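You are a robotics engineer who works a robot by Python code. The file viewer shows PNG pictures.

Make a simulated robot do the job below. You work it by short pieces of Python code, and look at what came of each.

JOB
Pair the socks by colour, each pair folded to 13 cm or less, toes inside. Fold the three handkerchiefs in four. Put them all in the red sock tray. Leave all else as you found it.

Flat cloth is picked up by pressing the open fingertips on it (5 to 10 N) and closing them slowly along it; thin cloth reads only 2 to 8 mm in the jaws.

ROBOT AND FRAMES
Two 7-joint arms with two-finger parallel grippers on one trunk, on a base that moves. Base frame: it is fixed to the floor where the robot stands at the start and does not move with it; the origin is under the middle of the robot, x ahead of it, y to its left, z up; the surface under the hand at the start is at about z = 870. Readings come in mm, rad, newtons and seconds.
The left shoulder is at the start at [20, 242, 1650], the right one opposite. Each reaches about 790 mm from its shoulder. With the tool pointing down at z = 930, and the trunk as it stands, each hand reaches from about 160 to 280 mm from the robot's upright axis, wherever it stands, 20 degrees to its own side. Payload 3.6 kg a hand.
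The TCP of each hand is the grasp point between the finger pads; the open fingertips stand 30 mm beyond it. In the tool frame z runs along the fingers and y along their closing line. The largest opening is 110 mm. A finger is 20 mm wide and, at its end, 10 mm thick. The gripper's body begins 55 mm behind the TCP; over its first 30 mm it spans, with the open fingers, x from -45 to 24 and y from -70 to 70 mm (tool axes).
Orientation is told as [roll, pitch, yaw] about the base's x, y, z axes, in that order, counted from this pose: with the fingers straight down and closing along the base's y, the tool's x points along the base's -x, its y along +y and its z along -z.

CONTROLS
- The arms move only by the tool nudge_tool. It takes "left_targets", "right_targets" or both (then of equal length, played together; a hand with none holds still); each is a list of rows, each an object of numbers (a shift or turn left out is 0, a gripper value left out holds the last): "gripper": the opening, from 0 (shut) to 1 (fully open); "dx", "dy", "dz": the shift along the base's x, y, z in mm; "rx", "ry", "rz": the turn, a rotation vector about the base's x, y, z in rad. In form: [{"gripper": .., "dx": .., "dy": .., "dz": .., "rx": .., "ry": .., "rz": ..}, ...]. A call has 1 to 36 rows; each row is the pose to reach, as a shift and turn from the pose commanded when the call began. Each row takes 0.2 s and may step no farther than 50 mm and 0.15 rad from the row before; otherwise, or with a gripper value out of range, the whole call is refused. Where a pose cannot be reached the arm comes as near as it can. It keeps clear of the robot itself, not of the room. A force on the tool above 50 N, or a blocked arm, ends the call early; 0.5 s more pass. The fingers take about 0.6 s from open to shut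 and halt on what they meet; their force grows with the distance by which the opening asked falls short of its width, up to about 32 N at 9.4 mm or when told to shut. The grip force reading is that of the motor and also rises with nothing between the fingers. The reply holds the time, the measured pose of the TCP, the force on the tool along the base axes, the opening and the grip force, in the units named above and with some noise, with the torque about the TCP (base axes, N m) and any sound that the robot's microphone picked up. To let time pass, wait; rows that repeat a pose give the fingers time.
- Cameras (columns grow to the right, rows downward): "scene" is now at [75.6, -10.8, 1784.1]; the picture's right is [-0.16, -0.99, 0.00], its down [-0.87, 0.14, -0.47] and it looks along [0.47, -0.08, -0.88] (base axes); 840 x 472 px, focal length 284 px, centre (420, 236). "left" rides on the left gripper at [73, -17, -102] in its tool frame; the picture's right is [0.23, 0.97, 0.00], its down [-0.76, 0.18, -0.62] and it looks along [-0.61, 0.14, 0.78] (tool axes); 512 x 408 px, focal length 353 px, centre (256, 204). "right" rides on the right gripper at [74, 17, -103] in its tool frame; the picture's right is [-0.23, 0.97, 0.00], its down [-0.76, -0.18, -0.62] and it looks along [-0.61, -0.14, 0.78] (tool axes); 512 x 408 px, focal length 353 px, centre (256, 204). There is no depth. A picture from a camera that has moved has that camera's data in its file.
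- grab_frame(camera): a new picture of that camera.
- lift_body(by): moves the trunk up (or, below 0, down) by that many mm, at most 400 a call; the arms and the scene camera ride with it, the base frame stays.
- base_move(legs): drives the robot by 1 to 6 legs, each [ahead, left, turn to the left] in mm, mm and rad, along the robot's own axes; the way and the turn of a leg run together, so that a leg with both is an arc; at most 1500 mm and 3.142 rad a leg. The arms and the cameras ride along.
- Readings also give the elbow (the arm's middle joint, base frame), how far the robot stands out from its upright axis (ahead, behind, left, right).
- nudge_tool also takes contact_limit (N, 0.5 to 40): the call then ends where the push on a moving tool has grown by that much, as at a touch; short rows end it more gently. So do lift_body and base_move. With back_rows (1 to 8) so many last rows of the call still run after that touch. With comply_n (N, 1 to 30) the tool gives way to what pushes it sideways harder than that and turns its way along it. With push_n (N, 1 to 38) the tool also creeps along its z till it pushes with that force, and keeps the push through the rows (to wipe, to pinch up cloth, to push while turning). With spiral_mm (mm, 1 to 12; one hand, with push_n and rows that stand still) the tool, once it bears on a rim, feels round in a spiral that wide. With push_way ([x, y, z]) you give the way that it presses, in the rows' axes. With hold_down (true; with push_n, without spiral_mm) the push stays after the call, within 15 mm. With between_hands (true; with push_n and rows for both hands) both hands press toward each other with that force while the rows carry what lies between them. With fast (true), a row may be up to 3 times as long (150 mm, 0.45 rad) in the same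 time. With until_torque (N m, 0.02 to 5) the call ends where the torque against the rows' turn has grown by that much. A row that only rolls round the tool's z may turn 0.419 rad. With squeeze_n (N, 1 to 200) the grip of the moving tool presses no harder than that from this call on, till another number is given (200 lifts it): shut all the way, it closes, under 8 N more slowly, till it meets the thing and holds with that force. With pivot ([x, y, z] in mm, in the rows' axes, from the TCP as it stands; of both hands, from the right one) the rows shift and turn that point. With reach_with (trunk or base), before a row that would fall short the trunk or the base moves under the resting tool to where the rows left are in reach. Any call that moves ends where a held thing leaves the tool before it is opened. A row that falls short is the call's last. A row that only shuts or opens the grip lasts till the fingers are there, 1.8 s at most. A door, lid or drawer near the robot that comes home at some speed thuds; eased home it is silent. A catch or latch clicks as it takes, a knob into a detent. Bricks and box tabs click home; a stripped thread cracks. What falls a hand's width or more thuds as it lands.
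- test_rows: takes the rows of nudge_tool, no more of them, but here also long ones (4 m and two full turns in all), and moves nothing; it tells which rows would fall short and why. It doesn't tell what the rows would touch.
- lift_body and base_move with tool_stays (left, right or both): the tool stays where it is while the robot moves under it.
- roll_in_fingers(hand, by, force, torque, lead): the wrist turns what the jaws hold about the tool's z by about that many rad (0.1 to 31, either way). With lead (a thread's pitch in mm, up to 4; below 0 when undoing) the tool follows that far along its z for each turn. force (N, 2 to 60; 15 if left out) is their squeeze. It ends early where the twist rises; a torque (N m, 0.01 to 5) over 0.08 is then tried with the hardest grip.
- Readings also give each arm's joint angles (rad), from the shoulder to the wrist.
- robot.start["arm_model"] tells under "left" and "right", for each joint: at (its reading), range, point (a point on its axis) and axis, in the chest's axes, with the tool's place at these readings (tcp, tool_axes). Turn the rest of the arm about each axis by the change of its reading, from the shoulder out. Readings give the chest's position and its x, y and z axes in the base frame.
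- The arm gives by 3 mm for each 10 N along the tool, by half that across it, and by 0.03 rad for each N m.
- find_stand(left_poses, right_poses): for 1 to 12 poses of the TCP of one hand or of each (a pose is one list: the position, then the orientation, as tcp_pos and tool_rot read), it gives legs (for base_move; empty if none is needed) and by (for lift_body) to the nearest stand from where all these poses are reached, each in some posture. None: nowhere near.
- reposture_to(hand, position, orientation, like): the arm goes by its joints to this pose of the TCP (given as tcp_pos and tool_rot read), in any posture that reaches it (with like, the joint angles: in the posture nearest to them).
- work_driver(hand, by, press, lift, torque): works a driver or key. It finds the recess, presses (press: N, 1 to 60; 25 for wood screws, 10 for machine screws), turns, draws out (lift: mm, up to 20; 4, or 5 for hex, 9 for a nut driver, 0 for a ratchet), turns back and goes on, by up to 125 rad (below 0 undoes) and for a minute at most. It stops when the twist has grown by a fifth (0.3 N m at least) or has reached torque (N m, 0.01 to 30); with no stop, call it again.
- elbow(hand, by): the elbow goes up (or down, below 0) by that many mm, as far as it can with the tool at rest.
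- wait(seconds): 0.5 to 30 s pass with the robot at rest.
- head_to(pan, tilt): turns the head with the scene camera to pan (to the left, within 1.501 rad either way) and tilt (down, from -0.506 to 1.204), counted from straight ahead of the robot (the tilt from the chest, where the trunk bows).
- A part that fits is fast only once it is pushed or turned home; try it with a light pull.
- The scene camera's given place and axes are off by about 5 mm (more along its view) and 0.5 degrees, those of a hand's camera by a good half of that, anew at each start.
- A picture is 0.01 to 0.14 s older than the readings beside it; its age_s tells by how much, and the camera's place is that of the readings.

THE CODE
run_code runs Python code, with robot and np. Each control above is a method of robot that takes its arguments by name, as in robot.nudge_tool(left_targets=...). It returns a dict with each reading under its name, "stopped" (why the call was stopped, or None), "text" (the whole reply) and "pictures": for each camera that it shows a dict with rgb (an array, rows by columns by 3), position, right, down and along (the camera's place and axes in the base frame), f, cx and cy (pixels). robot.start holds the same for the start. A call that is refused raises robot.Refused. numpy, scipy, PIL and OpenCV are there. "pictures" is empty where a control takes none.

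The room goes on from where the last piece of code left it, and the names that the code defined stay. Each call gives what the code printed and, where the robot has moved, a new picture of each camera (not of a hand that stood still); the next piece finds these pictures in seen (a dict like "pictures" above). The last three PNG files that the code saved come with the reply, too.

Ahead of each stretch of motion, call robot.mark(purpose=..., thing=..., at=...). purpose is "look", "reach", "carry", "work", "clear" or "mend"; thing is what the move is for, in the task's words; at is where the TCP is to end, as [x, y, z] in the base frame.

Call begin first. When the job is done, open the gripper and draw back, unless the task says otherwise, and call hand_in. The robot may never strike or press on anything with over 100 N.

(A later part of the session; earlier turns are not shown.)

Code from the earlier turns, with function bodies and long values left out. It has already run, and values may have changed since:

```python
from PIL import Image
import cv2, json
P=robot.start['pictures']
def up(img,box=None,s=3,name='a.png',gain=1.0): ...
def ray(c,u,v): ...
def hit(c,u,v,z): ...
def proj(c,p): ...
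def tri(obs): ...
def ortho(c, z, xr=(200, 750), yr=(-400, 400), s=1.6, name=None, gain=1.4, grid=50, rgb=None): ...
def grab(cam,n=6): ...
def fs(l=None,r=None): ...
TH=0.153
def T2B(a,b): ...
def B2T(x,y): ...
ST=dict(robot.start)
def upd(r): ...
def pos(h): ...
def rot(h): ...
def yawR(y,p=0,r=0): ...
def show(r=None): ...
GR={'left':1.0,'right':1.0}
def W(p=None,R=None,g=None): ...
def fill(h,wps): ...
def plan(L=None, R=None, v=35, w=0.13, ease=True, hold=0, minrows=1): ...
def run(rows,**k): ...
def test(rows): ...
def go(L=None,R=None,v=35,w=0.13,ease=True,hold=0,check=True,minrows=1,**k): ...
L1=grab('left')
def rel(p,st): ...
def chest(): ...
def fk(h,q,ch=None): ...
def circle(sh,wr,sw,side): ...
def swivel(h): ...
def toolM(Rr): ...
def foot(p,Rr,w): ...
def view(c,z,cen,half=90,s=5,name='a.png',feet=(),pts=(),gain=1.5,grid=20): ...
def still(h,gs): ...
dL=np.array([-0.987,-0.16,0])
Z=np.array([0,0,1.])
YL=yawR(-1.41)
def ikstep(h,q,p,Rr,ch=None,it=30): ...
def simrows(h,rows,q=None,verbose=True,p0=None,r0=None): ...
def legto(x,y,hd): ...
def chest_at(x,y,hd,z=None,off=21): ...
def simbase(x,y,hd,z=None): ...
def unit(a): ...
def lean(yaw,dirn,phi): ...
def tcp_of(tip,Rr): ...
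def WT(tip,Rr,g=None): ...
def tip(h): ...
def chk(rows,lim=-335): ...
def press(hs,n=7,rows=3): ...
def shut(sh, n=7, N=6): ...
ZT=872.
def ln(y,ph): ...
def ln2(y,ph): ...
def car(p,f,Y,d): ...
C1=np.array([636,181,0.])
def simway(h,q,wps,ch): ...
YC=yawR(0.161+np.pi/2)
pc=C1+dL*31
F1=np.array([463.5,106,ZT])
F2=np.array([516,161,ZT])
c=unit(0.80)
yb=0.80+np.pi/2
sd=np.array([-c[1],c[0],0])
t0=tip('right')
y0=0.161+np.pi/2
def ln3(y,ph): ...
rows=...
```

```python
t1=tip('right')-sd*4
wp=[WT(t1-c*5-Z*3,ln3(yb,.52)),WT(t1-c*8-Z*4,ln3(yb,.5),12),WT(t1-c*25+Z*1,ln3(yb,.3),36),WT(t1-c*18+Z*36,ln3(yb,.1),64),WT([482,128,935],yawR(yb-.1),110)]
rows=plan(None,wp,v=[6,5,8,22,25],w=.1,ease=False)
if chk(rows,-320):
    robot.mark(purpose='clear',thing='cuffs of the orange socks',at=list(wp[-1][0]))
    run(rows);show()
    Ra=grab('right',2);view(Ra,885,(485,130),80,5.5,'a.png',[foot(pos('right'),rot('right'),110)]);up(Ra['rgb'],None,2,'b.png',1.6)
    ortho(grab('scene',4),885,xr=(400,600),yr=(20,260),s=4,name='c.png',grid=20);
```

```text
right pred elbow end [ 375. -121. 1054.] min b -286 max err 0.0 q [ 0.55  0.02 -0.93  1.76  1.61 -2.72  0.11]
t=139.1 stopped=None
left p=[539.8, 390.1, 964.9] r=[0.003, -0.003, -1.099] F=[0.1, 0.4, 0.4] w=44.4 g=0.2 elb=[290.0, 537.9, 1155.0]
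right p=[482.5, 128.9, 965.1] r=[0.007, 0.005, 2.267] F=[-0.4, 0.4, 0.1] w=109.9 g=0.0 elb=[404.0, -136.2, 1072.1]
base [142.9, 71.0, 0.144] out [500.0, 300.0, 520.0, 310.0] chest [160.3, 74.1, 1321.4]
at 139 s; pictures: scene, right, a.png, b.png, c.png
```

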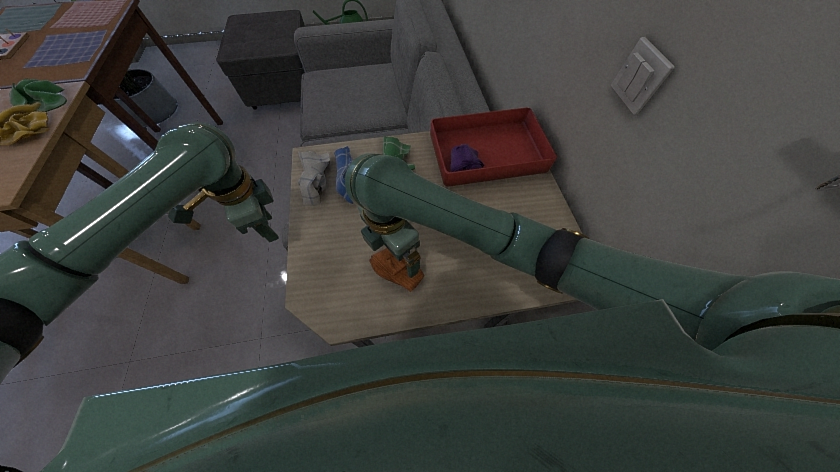

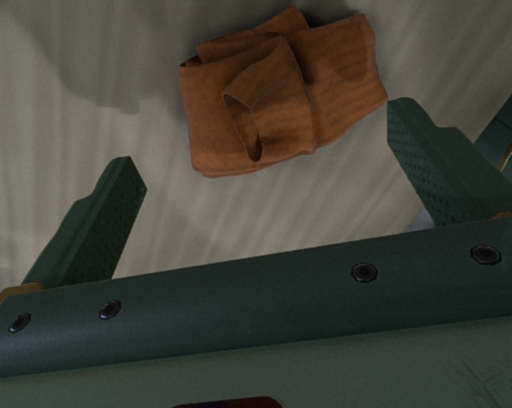

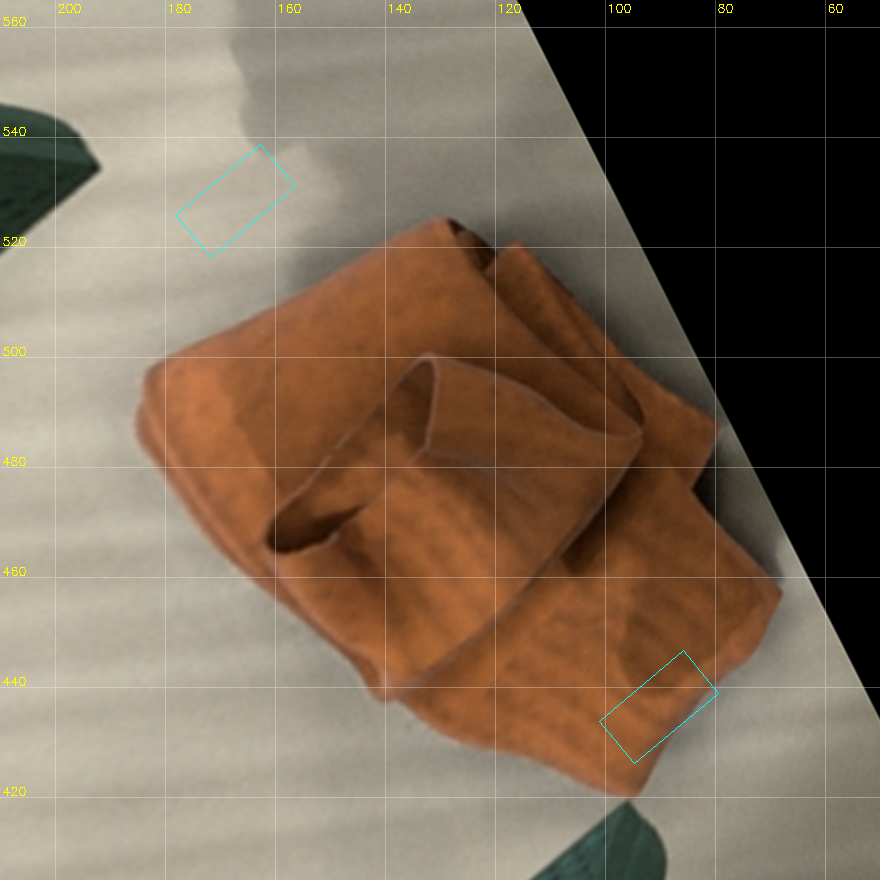

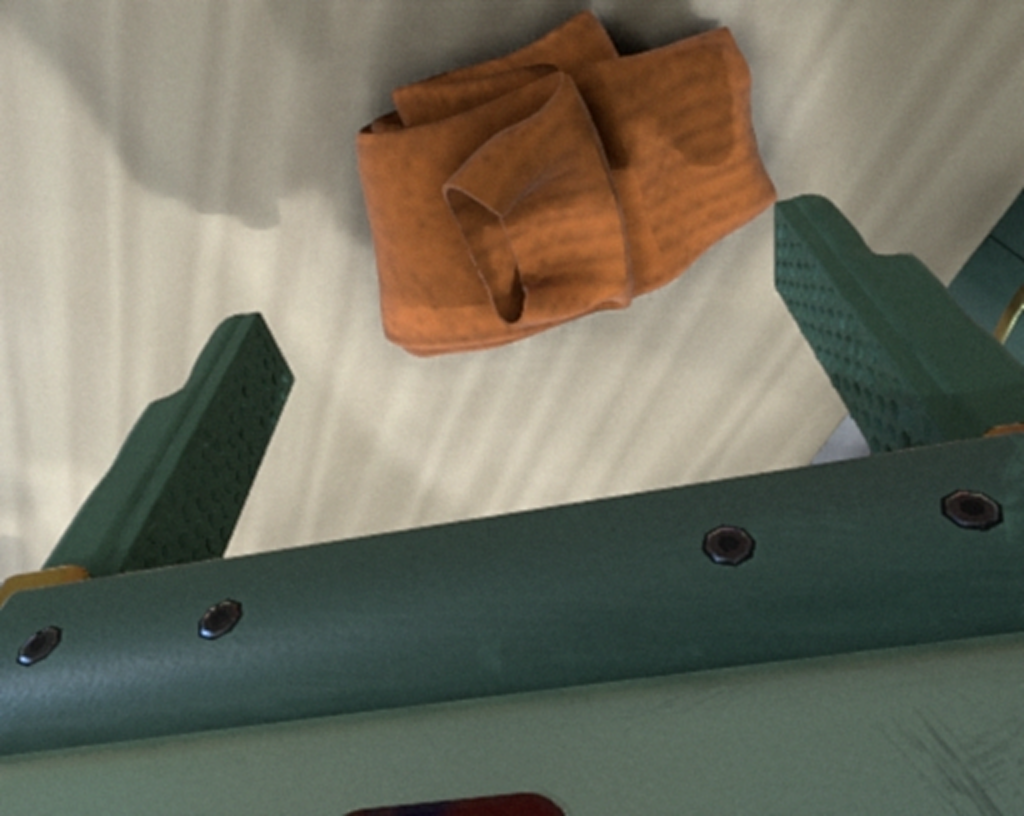

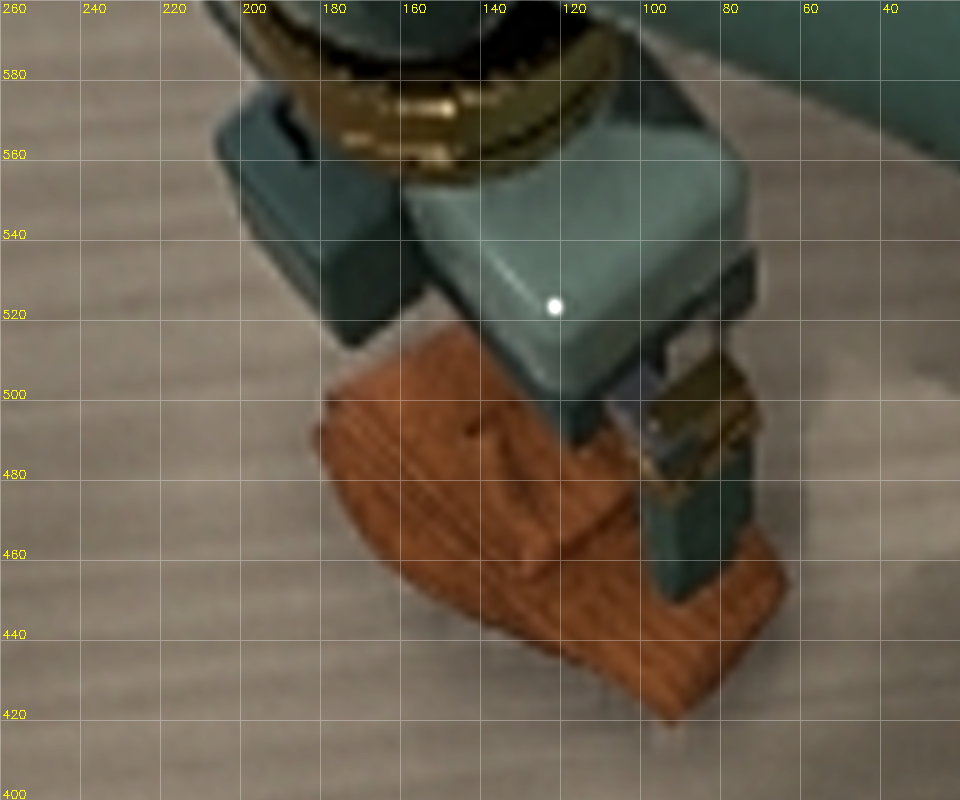

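```python
yp=np.radians(40)+np.pi/2;u=unit(np.radians(40))
pc=np.array([474.5,121,0.])
robot.mark(purpose='reach',thing='orange pair',at=list(pc+Z*904))
go(None,[W(pc+Z*935,yawR(yp),110),W(pc+Z*905,yawR(yp),110)],v=[28,16],ease=False);show()
up(grab('right',2)['rgb'],None,2,'a.png',1.6)
pr=pos('right')
go(None,[W(pr+u*10-Z*1.5,yawR(yp),38),W(pr+u*11-Z*1.5,yawR(yp),22)],v=[2,.4],ease=False,hold=1);show()
up(grab('right',2)['rgb'],None,2,'b.png',1.6)
```

```text
t=140.5 stopped=None
left p=[539.8, 390.0, 965.0] r=[0.003, -0.003, -1.099] F=[-0.3, 0.1, 0.2] w=44.4 g=0.1 elb=[290.0, 537.9, 1155.0]
right p=[474.3, 119.8, 904.2] r=[0.0, -0.003, 2.269] F=[-0.1, 0.1, 0.1] w=109.9 g=0.0 elb=[381.1, -151.9, 1053.9]
base [142.9, 71.0, 0.144] out [500.0, 300.0, 520.0, 320.0] chest [160.3, 73.8, 1320.6]
t=143.2 stopped=None
left p=[539.7, 390.0, 965.0] r=[0.003, -0.003, -1.099] F=[-0.3, 0.1, 0.3] w=44.4 g=0.0 elb=[290.0, 537.9, 1155.0]
right p=[482.1, 126.2, 903.7] r=[-0.002, -0.007, 2.268] F=[-0.3, -0.1, 1.6] w=23.2 g=5.8 elb=[383.9, -145.0, 1056.0]
base [142.9, 71.0, 0.144] out [500.0, 300.0, 520.0, 310.0] chest [160.2, 73.8, 1320.6]
at 143 s; pictures: scene, right, a.png, b.png
```

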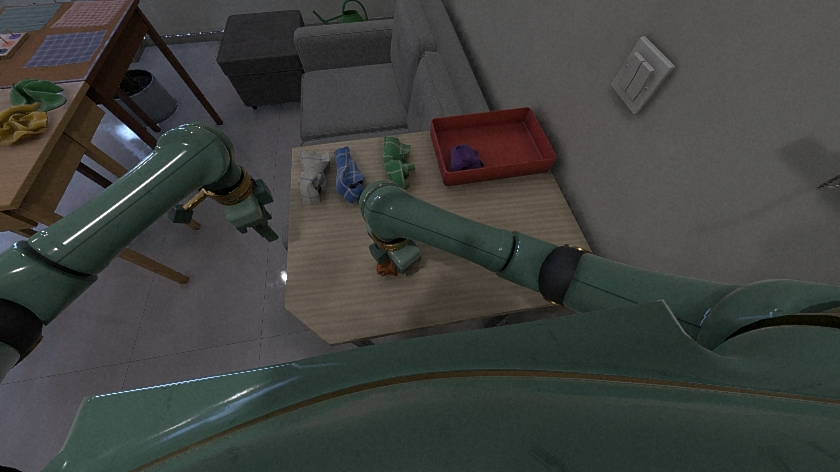

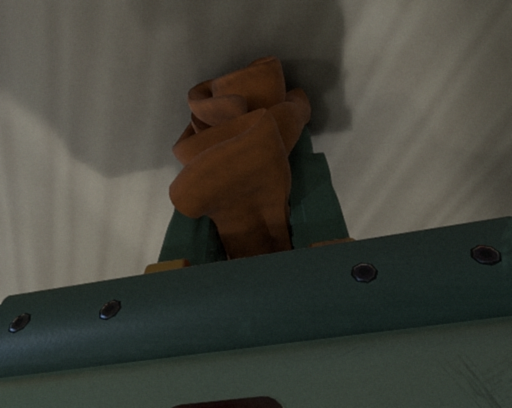

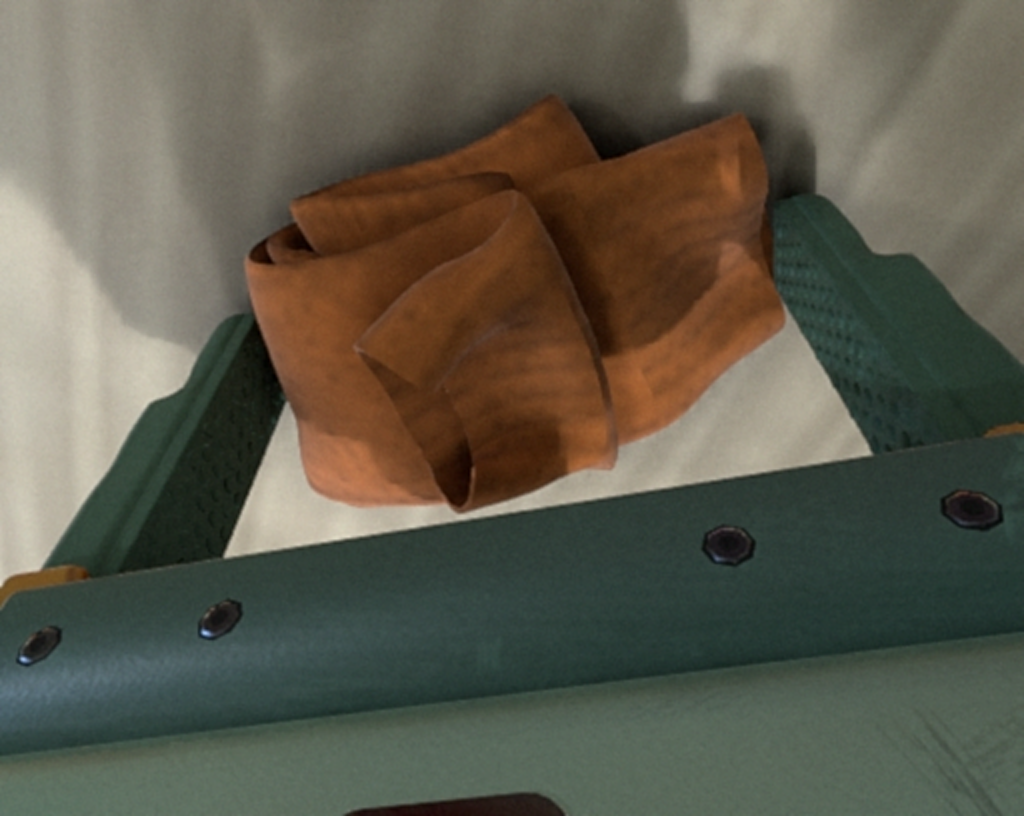

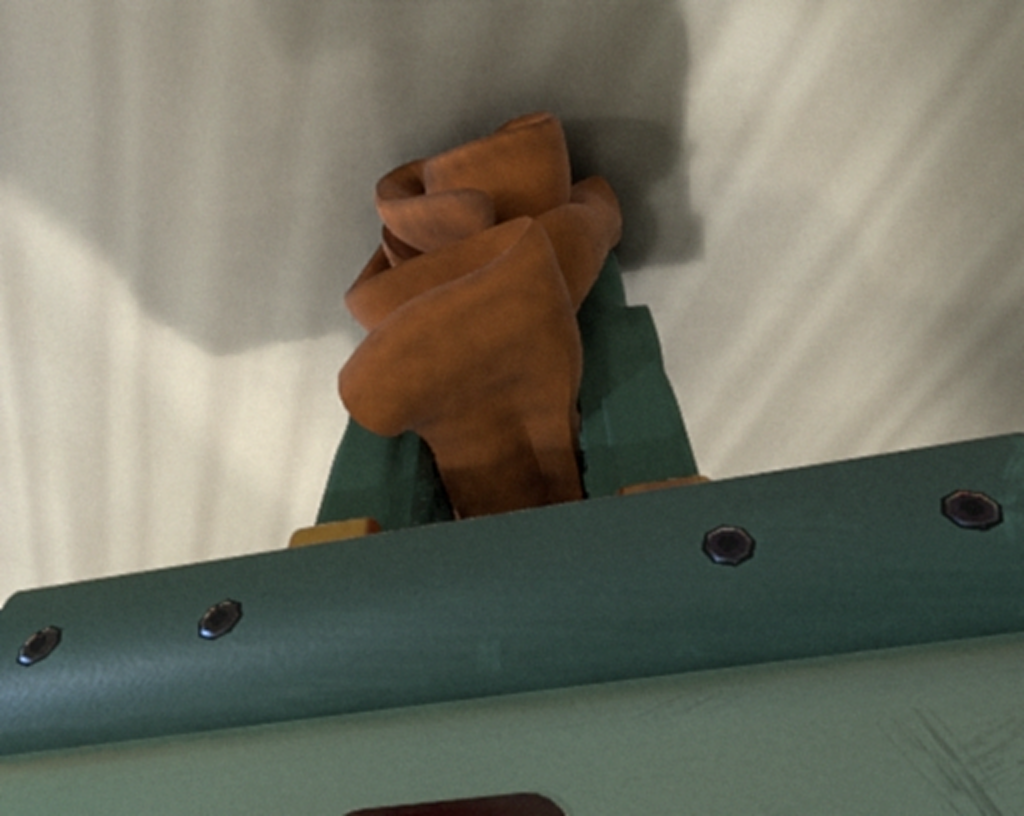

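```python
tgt=np.r_[T2B(842,-170),886.]
shR=np.array([215,-163,0.]);dn=(shR-tgt)*[1,1,0];dn/=np.linalg.norm(dn)
pr=tip('right')
for ph in (.35,.42,.5,.56):
    Rr=lean(TH+np.pi/2,dn,ph)
    wp=[WT(pr+Z*45+[15,-8,0],yawR(yp)),WT([640,50,955],lean(2.05,dn,ph*.3)),WT(tgt*[1,1,0]+dn*35+Z*955,lean(1.76,dn,ph*.92)),WT(tgt+dn*6+Z*45,Rr)]
    t=test(plan(None,wp+[WT(tgt,Rr)],v=32));print(ph,t[:150])
    if 'short' not in t:break
rows=plan(None,wp,v=[22,32,32,20])
if chk(rows):
    robot.mark(purpose='carry',thing='orange pair',at=list(tcp_of(tgt,Rr)))
    run(rows);show()
    Ra=grab('right',2);up(Ra['rgb'],None,2,'a.png',1.6);up(grab('scene',3)['rgb'],(380,60,600,220),4,'b.png',1.5)
```

```text
0.35 right hand would fall short: row 16, 17 (row 16: the arm is stretched; short by 25.0 mm and 0.0 rad; the last pose is in reach with the trunk moved by
0.42 right hand would fall short: row 17 (row 17: the arm is stretched; short by 15.0 mm and 0.0 rad; the last pose is in reach with the trunk moved by -10
0.5 every row is in reach
right pred elbow end [ 482. -170. 1156.] min b -269 max err 0.0 q [ 1.    0.21 -0.71  0.78  0.87 -1.24 -0.89]
t=147.9 stopped=None
left p=[539.9, 389.9, 964.9] r=[0.003, -0.003, -1.099] F=[-0.2, 0.4, 0.3] w=44.4 g=0.2 elb=[290.0, 537.9, 1155.0]
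right p=[838.2, -42.9, 956.8] r=[-0.501, -0.01, 1.732] F=[-0.5, 0.1, -0.5] w=22.8 g=4.0 elb=[483.1, -170.9, 1157.0]
base [142.9, 71.0, 0.144] out [710.0, 300.0, 520.0, 360.0] chest [160.5, 73.7, 1320.9]
at 148 s; pictures: scene, right, a.png, b.png
```

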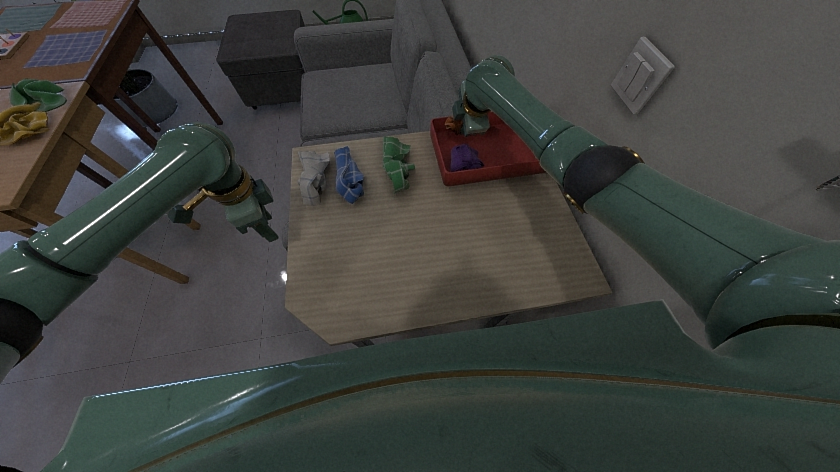

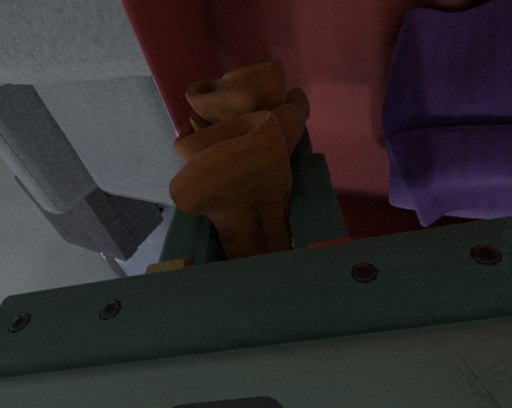

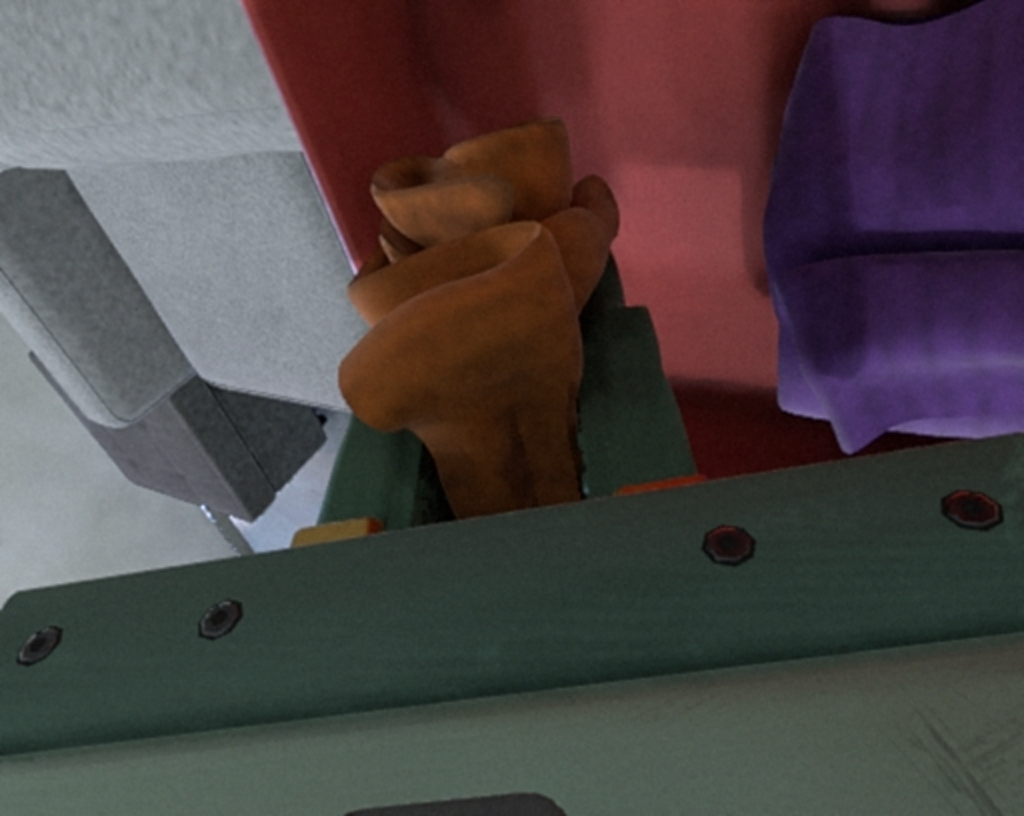

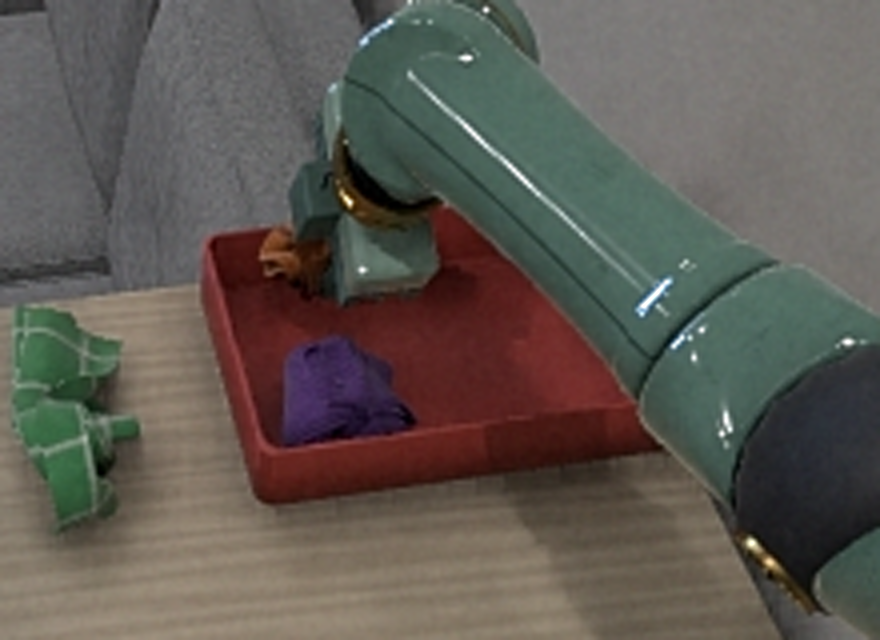

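```python
show();print(tip('right'),B2T(*tip('right')[:2]),GR)
Ra=grab('right',2)
print('back rim',[B2T(*hit(Ra,u,v,922)[:2]).round() for u,v in [(122,0),(150,75),(176,135)]])
print('purple far edge',[B2T(*hit(Ra,u,v,900)[:2]).round() for u,v in [(408,12),(383,115),(390,205)]])
print('left wall floor',[B2T(*hit(Ra,u,v,875)[:2]).round() for u,v in [(340,190),(388,195)]])
```

```text
t=147.9 stopped=None
left p=[539.9, 389.9, 964.9] r=[0.003, -0.003, -1.099] F=[-0.2, 0.4, 0.3] w=44.4 g=0.2 elb=[290.0, 537.9, 1155.0]
right p=[838.2, -42.9, 956.8] r=[-0.501, -0.01, 1.732] F=[-0.5, 0.1, -0.5] w=22.8 g=4.0 elb=[483.1, -170.9, 1157.0]
base [142.9, 71.0, 0.144] out [710.0, 300.0, 520.0, 360.0] chest [160.5, 73.7, 1320.9]
[852.3800363  -40.32753462 930.48823471] [ 836.27673273 -169.76237102] {'left': 0.41818181818181815, 'right': 0.2}
back rim [array([ 888., -231.]), array([ 890., -200.]), array([ 890., -168.])]
purple far edge [array([ 783., -209.]), array([ 791., -171.]), array([ 788., -122.])]
left wall floor [array([ 823., -105.]), array([ 794., -107.])]
at 148 s; pictures: none, as the robot has not moved
```

```python
t2=np.r_[T2B(839,-167),887.]
rows=plan(None,[WT(t2,Rr)],v=14,ease=False)
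if chk(rows):
    run(rows,contact_limit=4);show()
    t2=tip('right');ax=-toolM(Rr)[:,2];yax=toolM(Rr)[:,1];upf=yax*np.sign(yax[2])
    robot.mark(purpose='clear',thing='orange pair',at=list(t2+ax*110))
    go(None,[WT(t2+Z*6,Rr,50),WT(t2+Z*6+ax*30,Rr,54),WT(t2+Z*20+ax*70,Rr,54)],v=[2,16,24],ease=False);show()
    Ra=grab('right',2);up(Ra['rgb'],None,2,'a.png',1.8);up(grab('scene',3)['rgb'],(380,60,600,220),4,'b.png',1.5)
```

```text
right pred elbow end [ 487. -140. 1166.] min b -236 max err 0.0 q [ 1.04  0.12 -0.76  0.49  0.84 -1.   -1.03]
t=150.0 stopped=None
left p=[540.0, 390.3, 964.8] r=[0.003, -0.003, -1.099] F=[0.0, 0.1, 0.1] w=44.4 g=0.1 elb=[290.0, 537.9, 1155.0]
right p=[840.1, -39.8, 913.4] r=[-0.499, -0.018, 1.724] F=[-0.4, 0.1, -0.5] w=22.8 g=4.1 elb=[486.1, -141.9, 1163.9]
base [142.9, 71.0, 0.144] out [710.0, 300.0, 520.0, 330.0] chest [160.5, 73.8, 1320.9]
t=152.2 stopped=None
left p=[540.0, 390.2, 964.8] r=[0.003, -0.003, -1.099] F=[0.0, 0.3, 0.1] w=44.4 g=0.1 elb=[290.0, 537.9, 1155.0]
right p=[806.9, -46.6, 994.4] r=[-0.501, -0.015, 1.731] F=[-0.3, 0.2, -0.3] w=54.5 g=0.0 elb=[466.0, -206.9, 1138.0]
base [142.9, 71.0, 0.144] out [690.0, 300.0, 520.0, 400.0] chest [160.6, 73.7, 1320.9]
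at 153 s; pictures: scene, right, a.png, b.png
```

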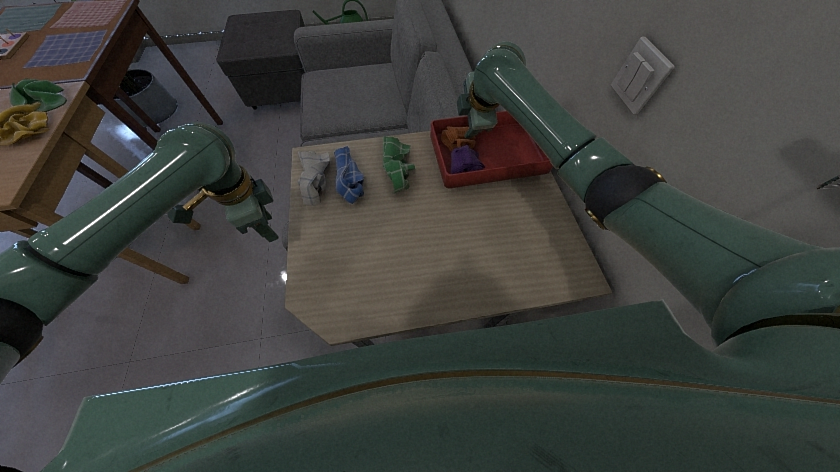

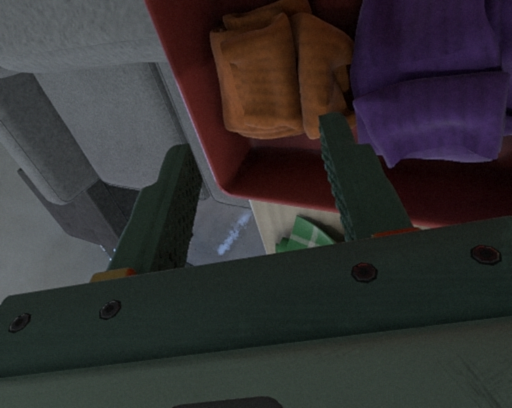

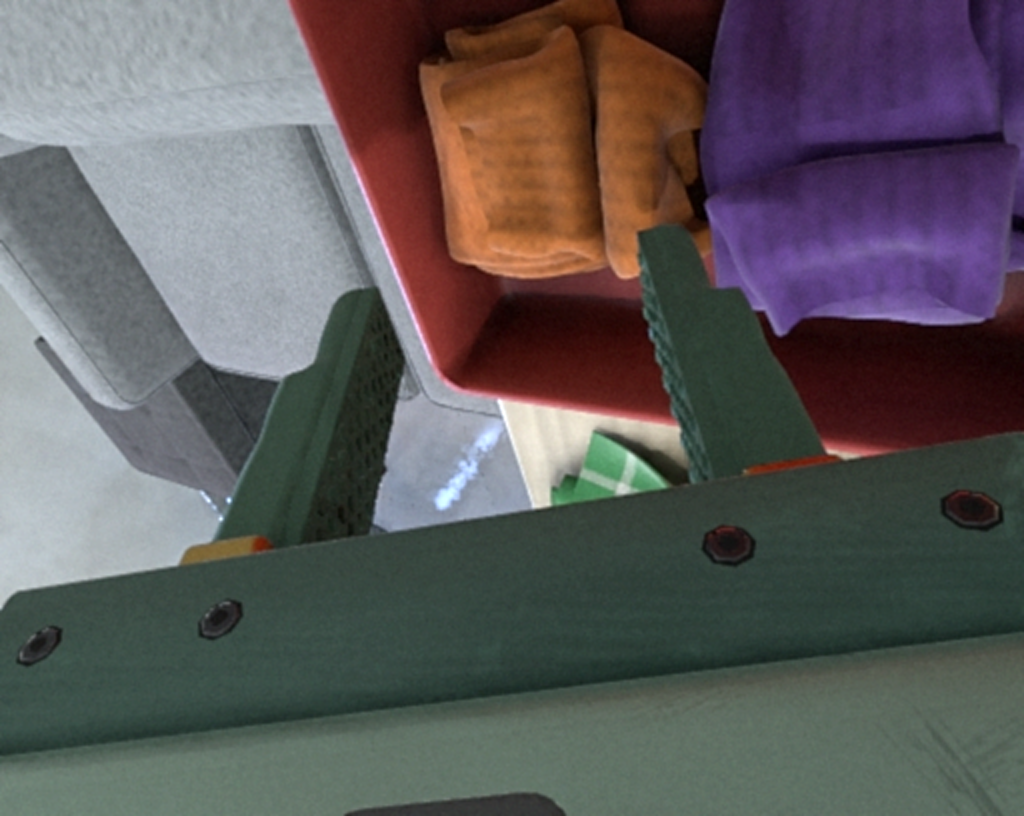

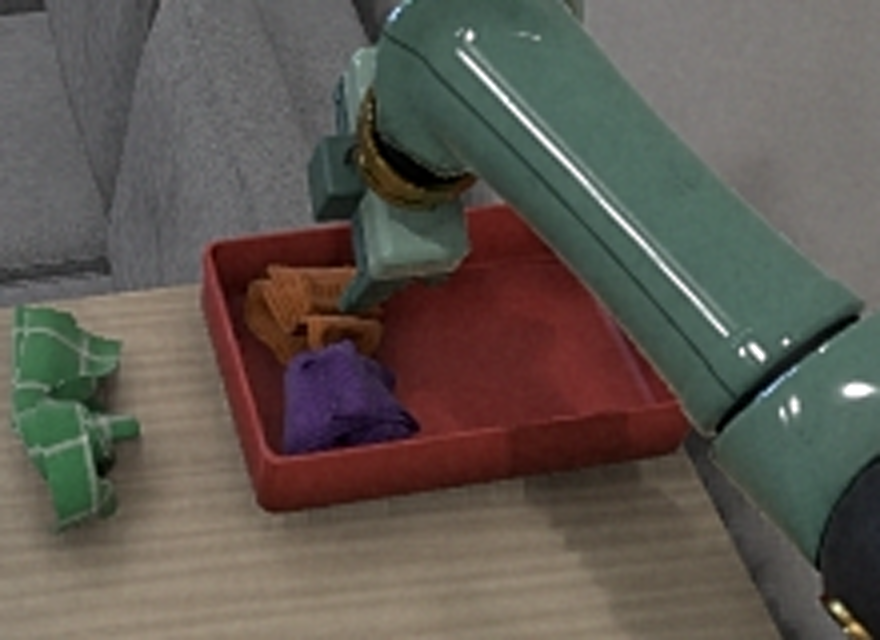

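```python
robot.mark(purpose='reach',thing='green handkerchief',at=[770,60,1005])
Rr=lean(1.75,unit(np.pi+0.3),0.33)
rows=plan([W([600,300,985],yawR(-.75),36)],[WT([775,62,975],Rr,70)],v=30)
if chk(rows):
    run(rows);show()
    Ra=grab('right',4);La=grab('left',4);Sa=grab('scene',6)
    up(Ra['rgb'],(0,0,512,300),2.6,'a.png',1.7);up(La['rgb'],(0,0,512,300),2.6,'b.png',1.7);up(Sa['rgb'],(280,115,440,220),8,'c.png',1.5)
```

```text
right pred elbow end [ 477. -132. 1151.] min b -267 max err 0.0 q [ 0.98  0.09 -0.71  1.05  1.03 -1.76 -0.5 ]
t=154.1 stopped=None
left p=[599.5, 300.0, 985.5] r=[-0.005, 0.005, -0.747] F=[0.0, -0.1, 0.3] w=37.3 g=0.0 elb=[365.9, 469.0, 1160.9]
right p=[765.4, 59.0, 1003.6] r=[-0.326, -0.04, 1.754] F=[0.0, -0.1, 0.0] w=68.3 g=0.1 elb=[477.0, -133.0, 1149.9]
base [142.9, 71.0, 0.144] out [670.0, 300.0, 440.0, 330.0] chest [160.3, 73.6, 1320.9]
at 154 s; pictures: scene, right, left, a.png, b.png, c.png
```

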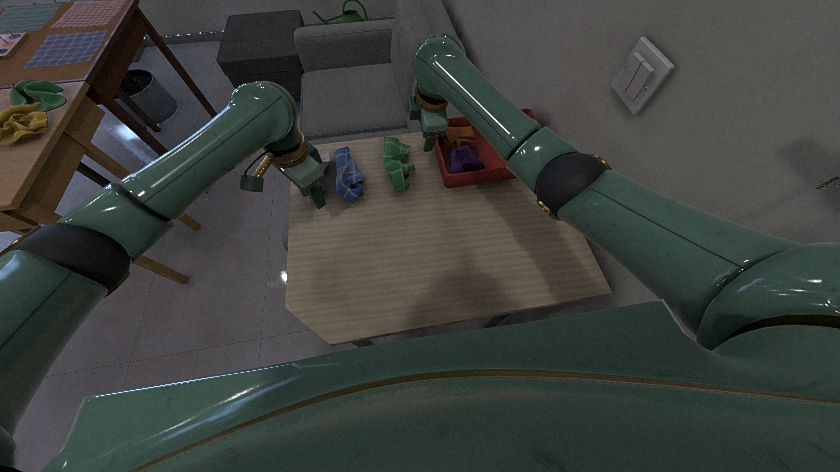

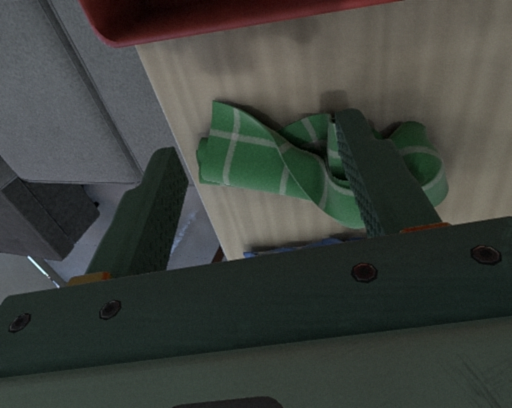

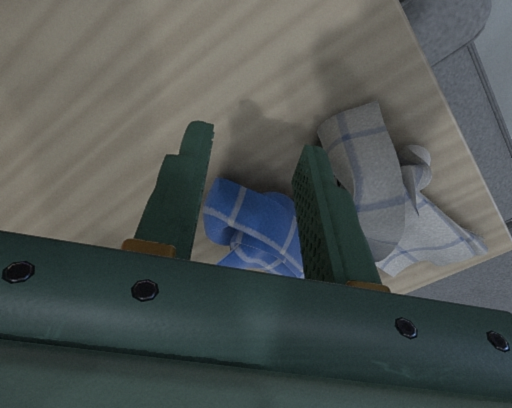

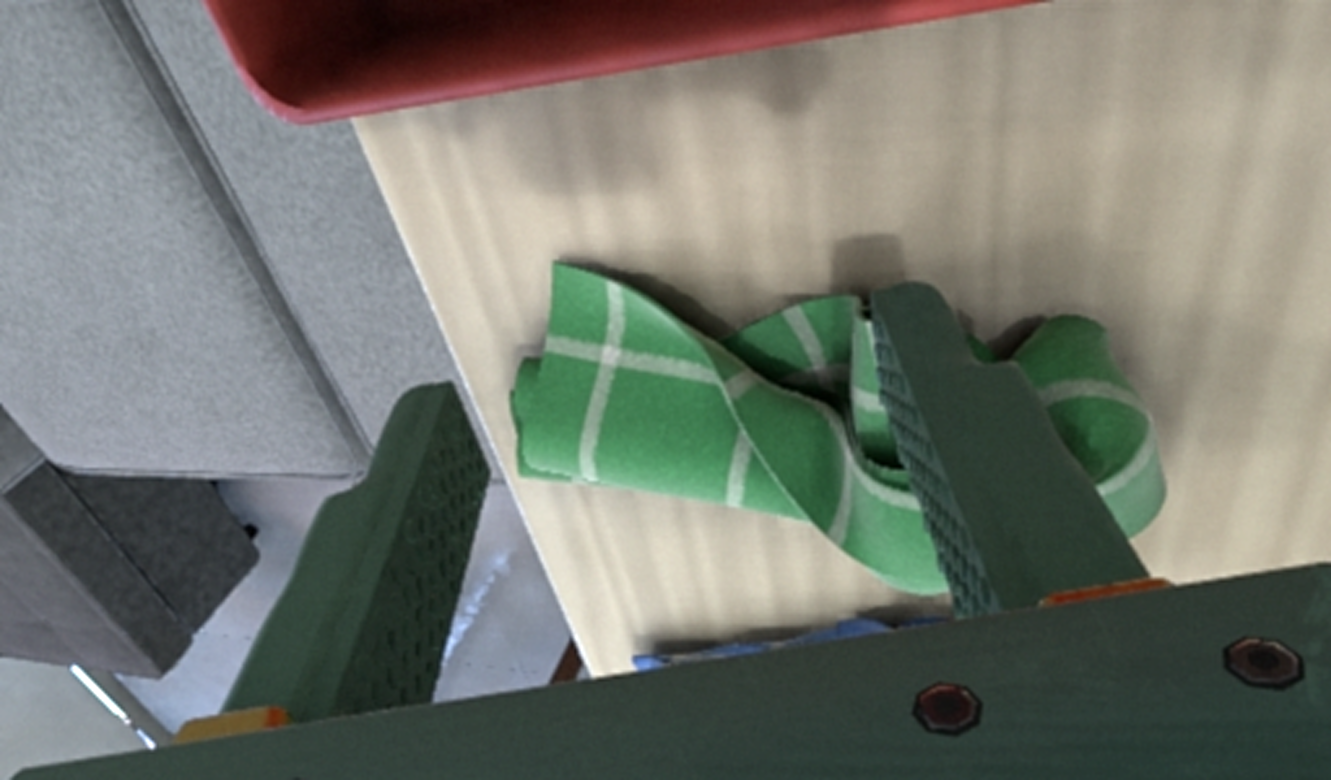

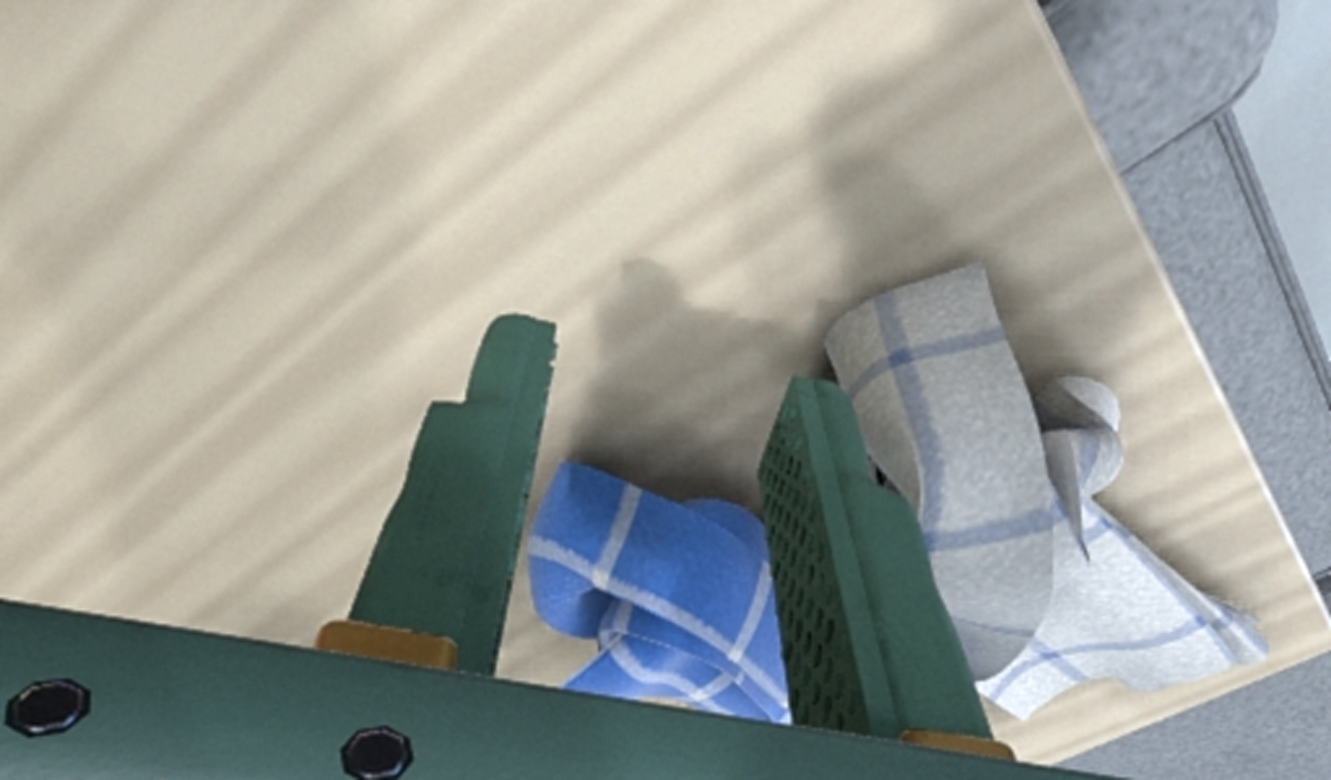

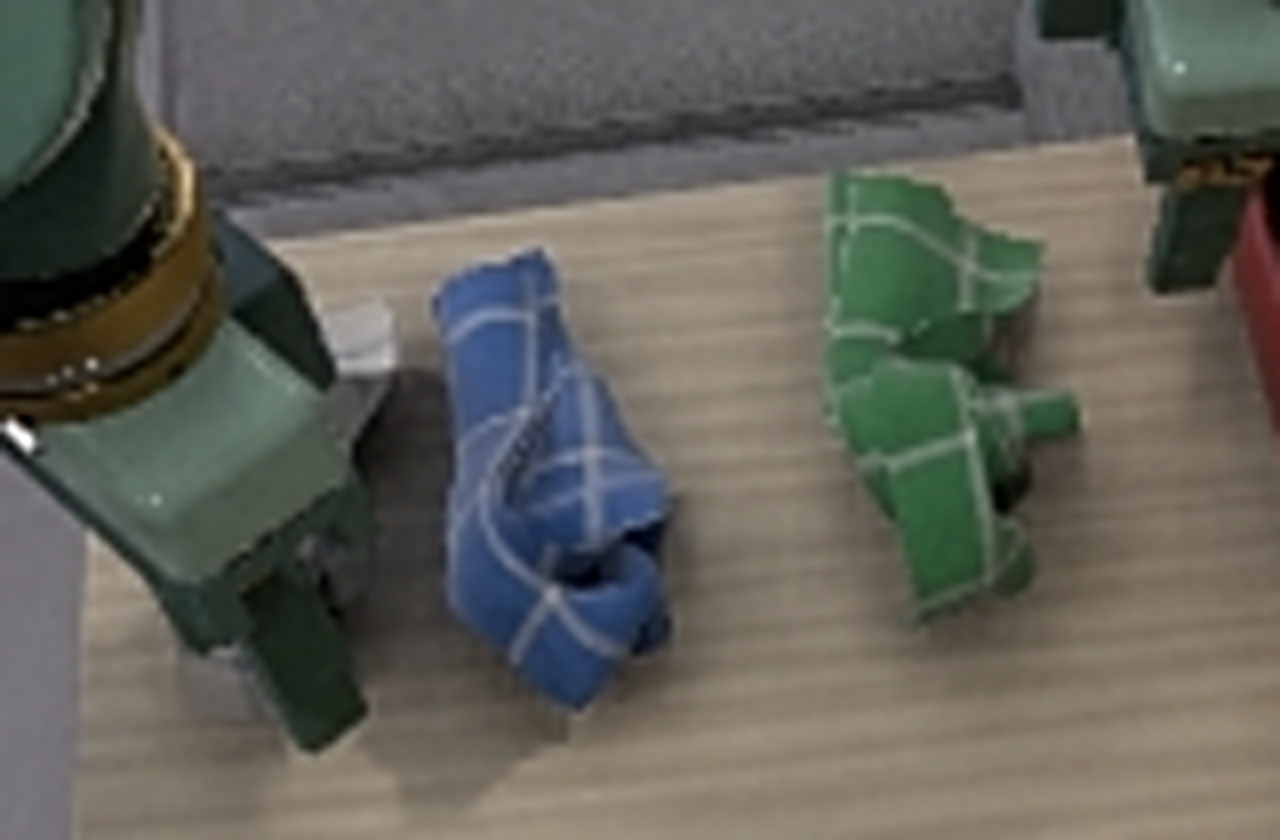

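```python
def crop(c,box,s,name,gain=1.7,step=10):
    a=c['rgb'][box[1]:box[3],box[0]:box[2]]
    a=np.clip(a.astype(float)*gain,0,255).astype(np.uint8);a=cv2.resize(a,None,fx=s,fy=s,interpolation=cv2.INTER_CUBIC)
    for u in range((box[0]//step+1)*step,box[2],step):
        x=int((u-box[0])*s);cv2.line(a,(x,0),(x,8),(255,255,0),1);cv2.putText(a,str(u),(x+1,20),0,.38,(255,255,0),1)
    for v in range((box[1]//step+1)*step,box[3],step):
        y=int((v-box[1])*s);cv2.line(a,(0,y),(8,y),(255,255,0),1);cv2.putText(a,str(v),(10,y+4),0,.38,(255,255,0),1)
    Image.fromarray(a).save(name)
crop(L1,(390,215,512,305),10,'a.png',1.5)
crop(Ra,(185,85,460,245),4.6,'b.png',1.9,20)
crop(Sa,(375,128,425,200),14,'c.png',1.6,5)
RaG,SaG,LaG=Ra,Sa,La
print('A',tri([(Ra,214,101),(Sa,410.3,145.3)]))
print('B',tri([(L1,410,233.5),(Sa,394.3,193)]))
```

```text
A (array([836.47499873,  93.18847023, 883.20594026]), [np.float64(1.0), np.float64(1.0)])
B (array([688.43723041, 134.26979656, 856.97123636]), [np.float64(3.3), np.float64(3.3)])
at 154 s; pictures: a.png, b.png, c.png
```

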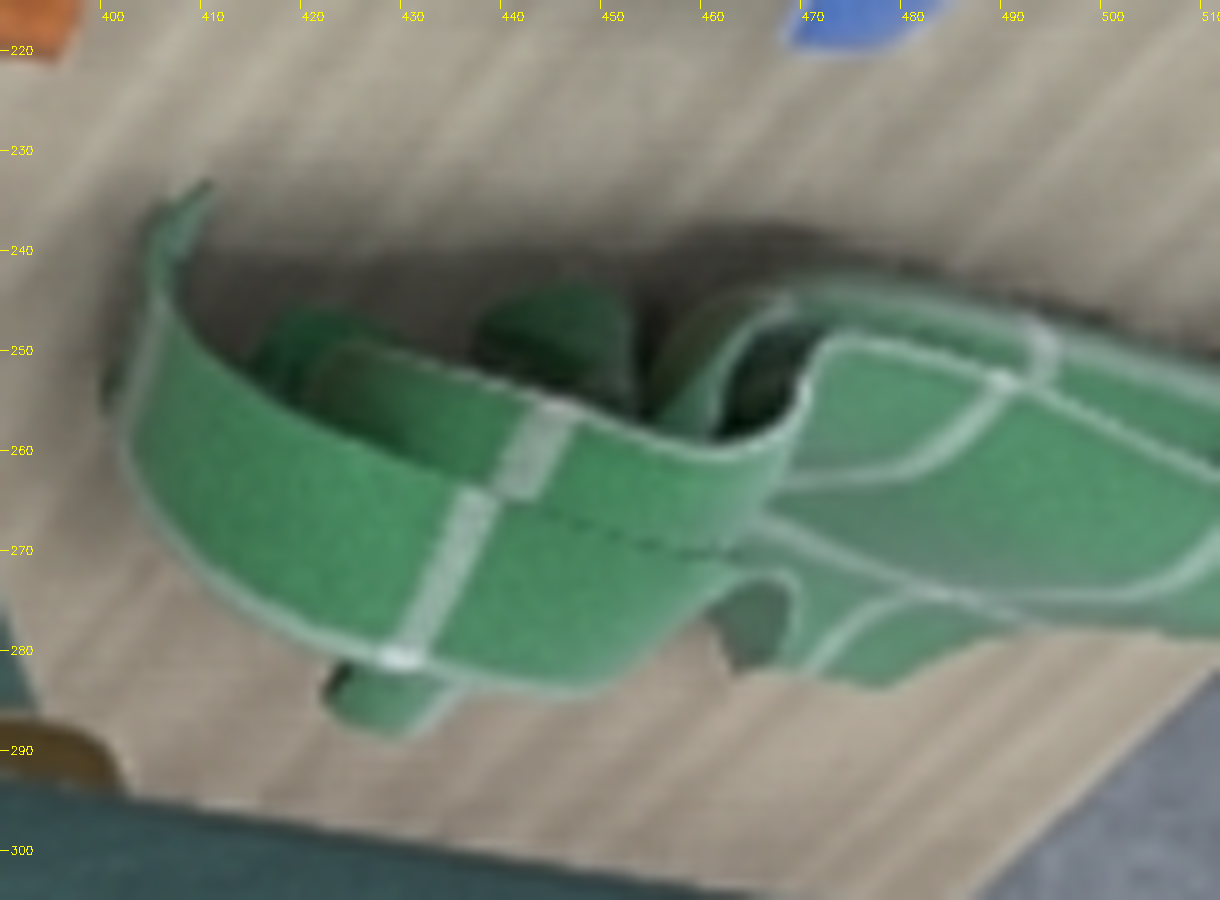

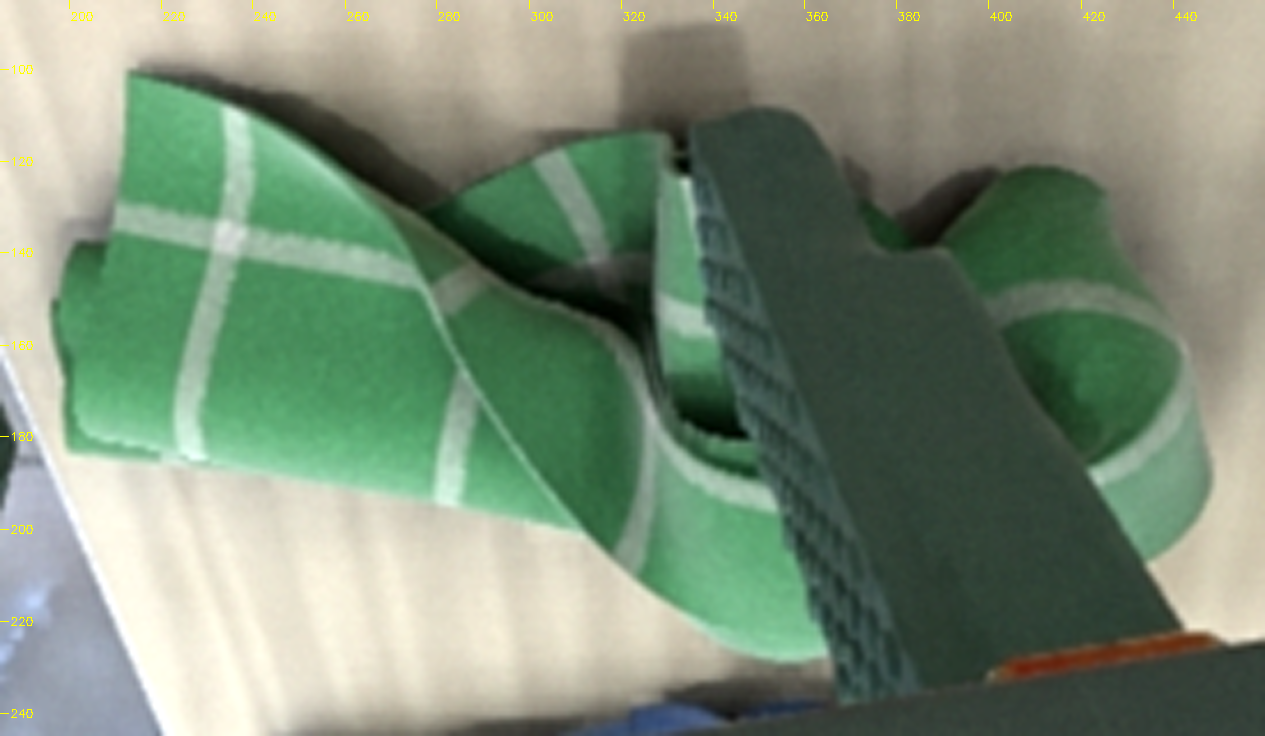

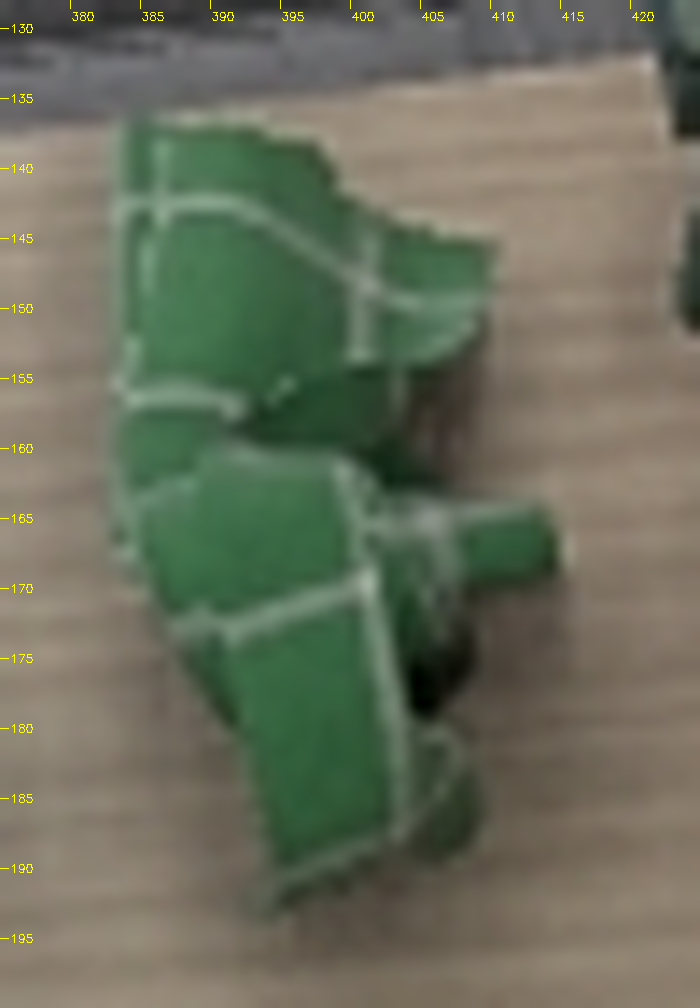

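```python
print(tri([(L1,410,233.5),(P['left'],78,238)]))
robot.mark(purpose='reach',thing='green handkerchief',at=[675,135,905])
rows=plan([W([635,215,975],yawR(-1.1),36),W([668,140,952],yawR(-1.35),36)],[WT([775,20,975],Rr,50),WT([775,-5,975],Rr,36)],v=30)
if chk(rows):
    run(rows);show()
    La=grab('left',4);up(La['rgb'],(0,0,512,300),2.6,'a.png',1.7)
    view(La,873,(690,135),60,7,'b.png',[foot(pos('left'),rot('left'),36)],grid=10)
```

```text
(array([754.68033405,  82.55269963, 799.83006835]), [np.float64(17.2), np.float64(17.2)])
right pred elbow end [ 468. -183. 1137.] min b -253 max err 0.0 q [ 0.91  0.24 -0.65  1.2   1.11 -1.82 -0.55]
t=156.1 stopped=None
left p=[668.7, 140.0, 951.9] r=[0.003, 0.0, -1.353] F=[-0.3, 0.1, 0.4] w=37.3 g=0.1 elb=[423.1, 289.0, 1180.0]
right p=[766.2, -7.7, 1003.0] r=[-0.326, -0.044, 1.754] F=[-0.4, 0.1, -0.2] w=35.0 g=0.0 elb=[467.8, -183.1, 1136.9]
base [142.9, 71.0, 0.144] out [640.0, 300.0, 300.0, 380.0] chest [160.4, 73.6, 1321.1]
at 156 s; pictures: scene, right, left, a.png, b.png
```

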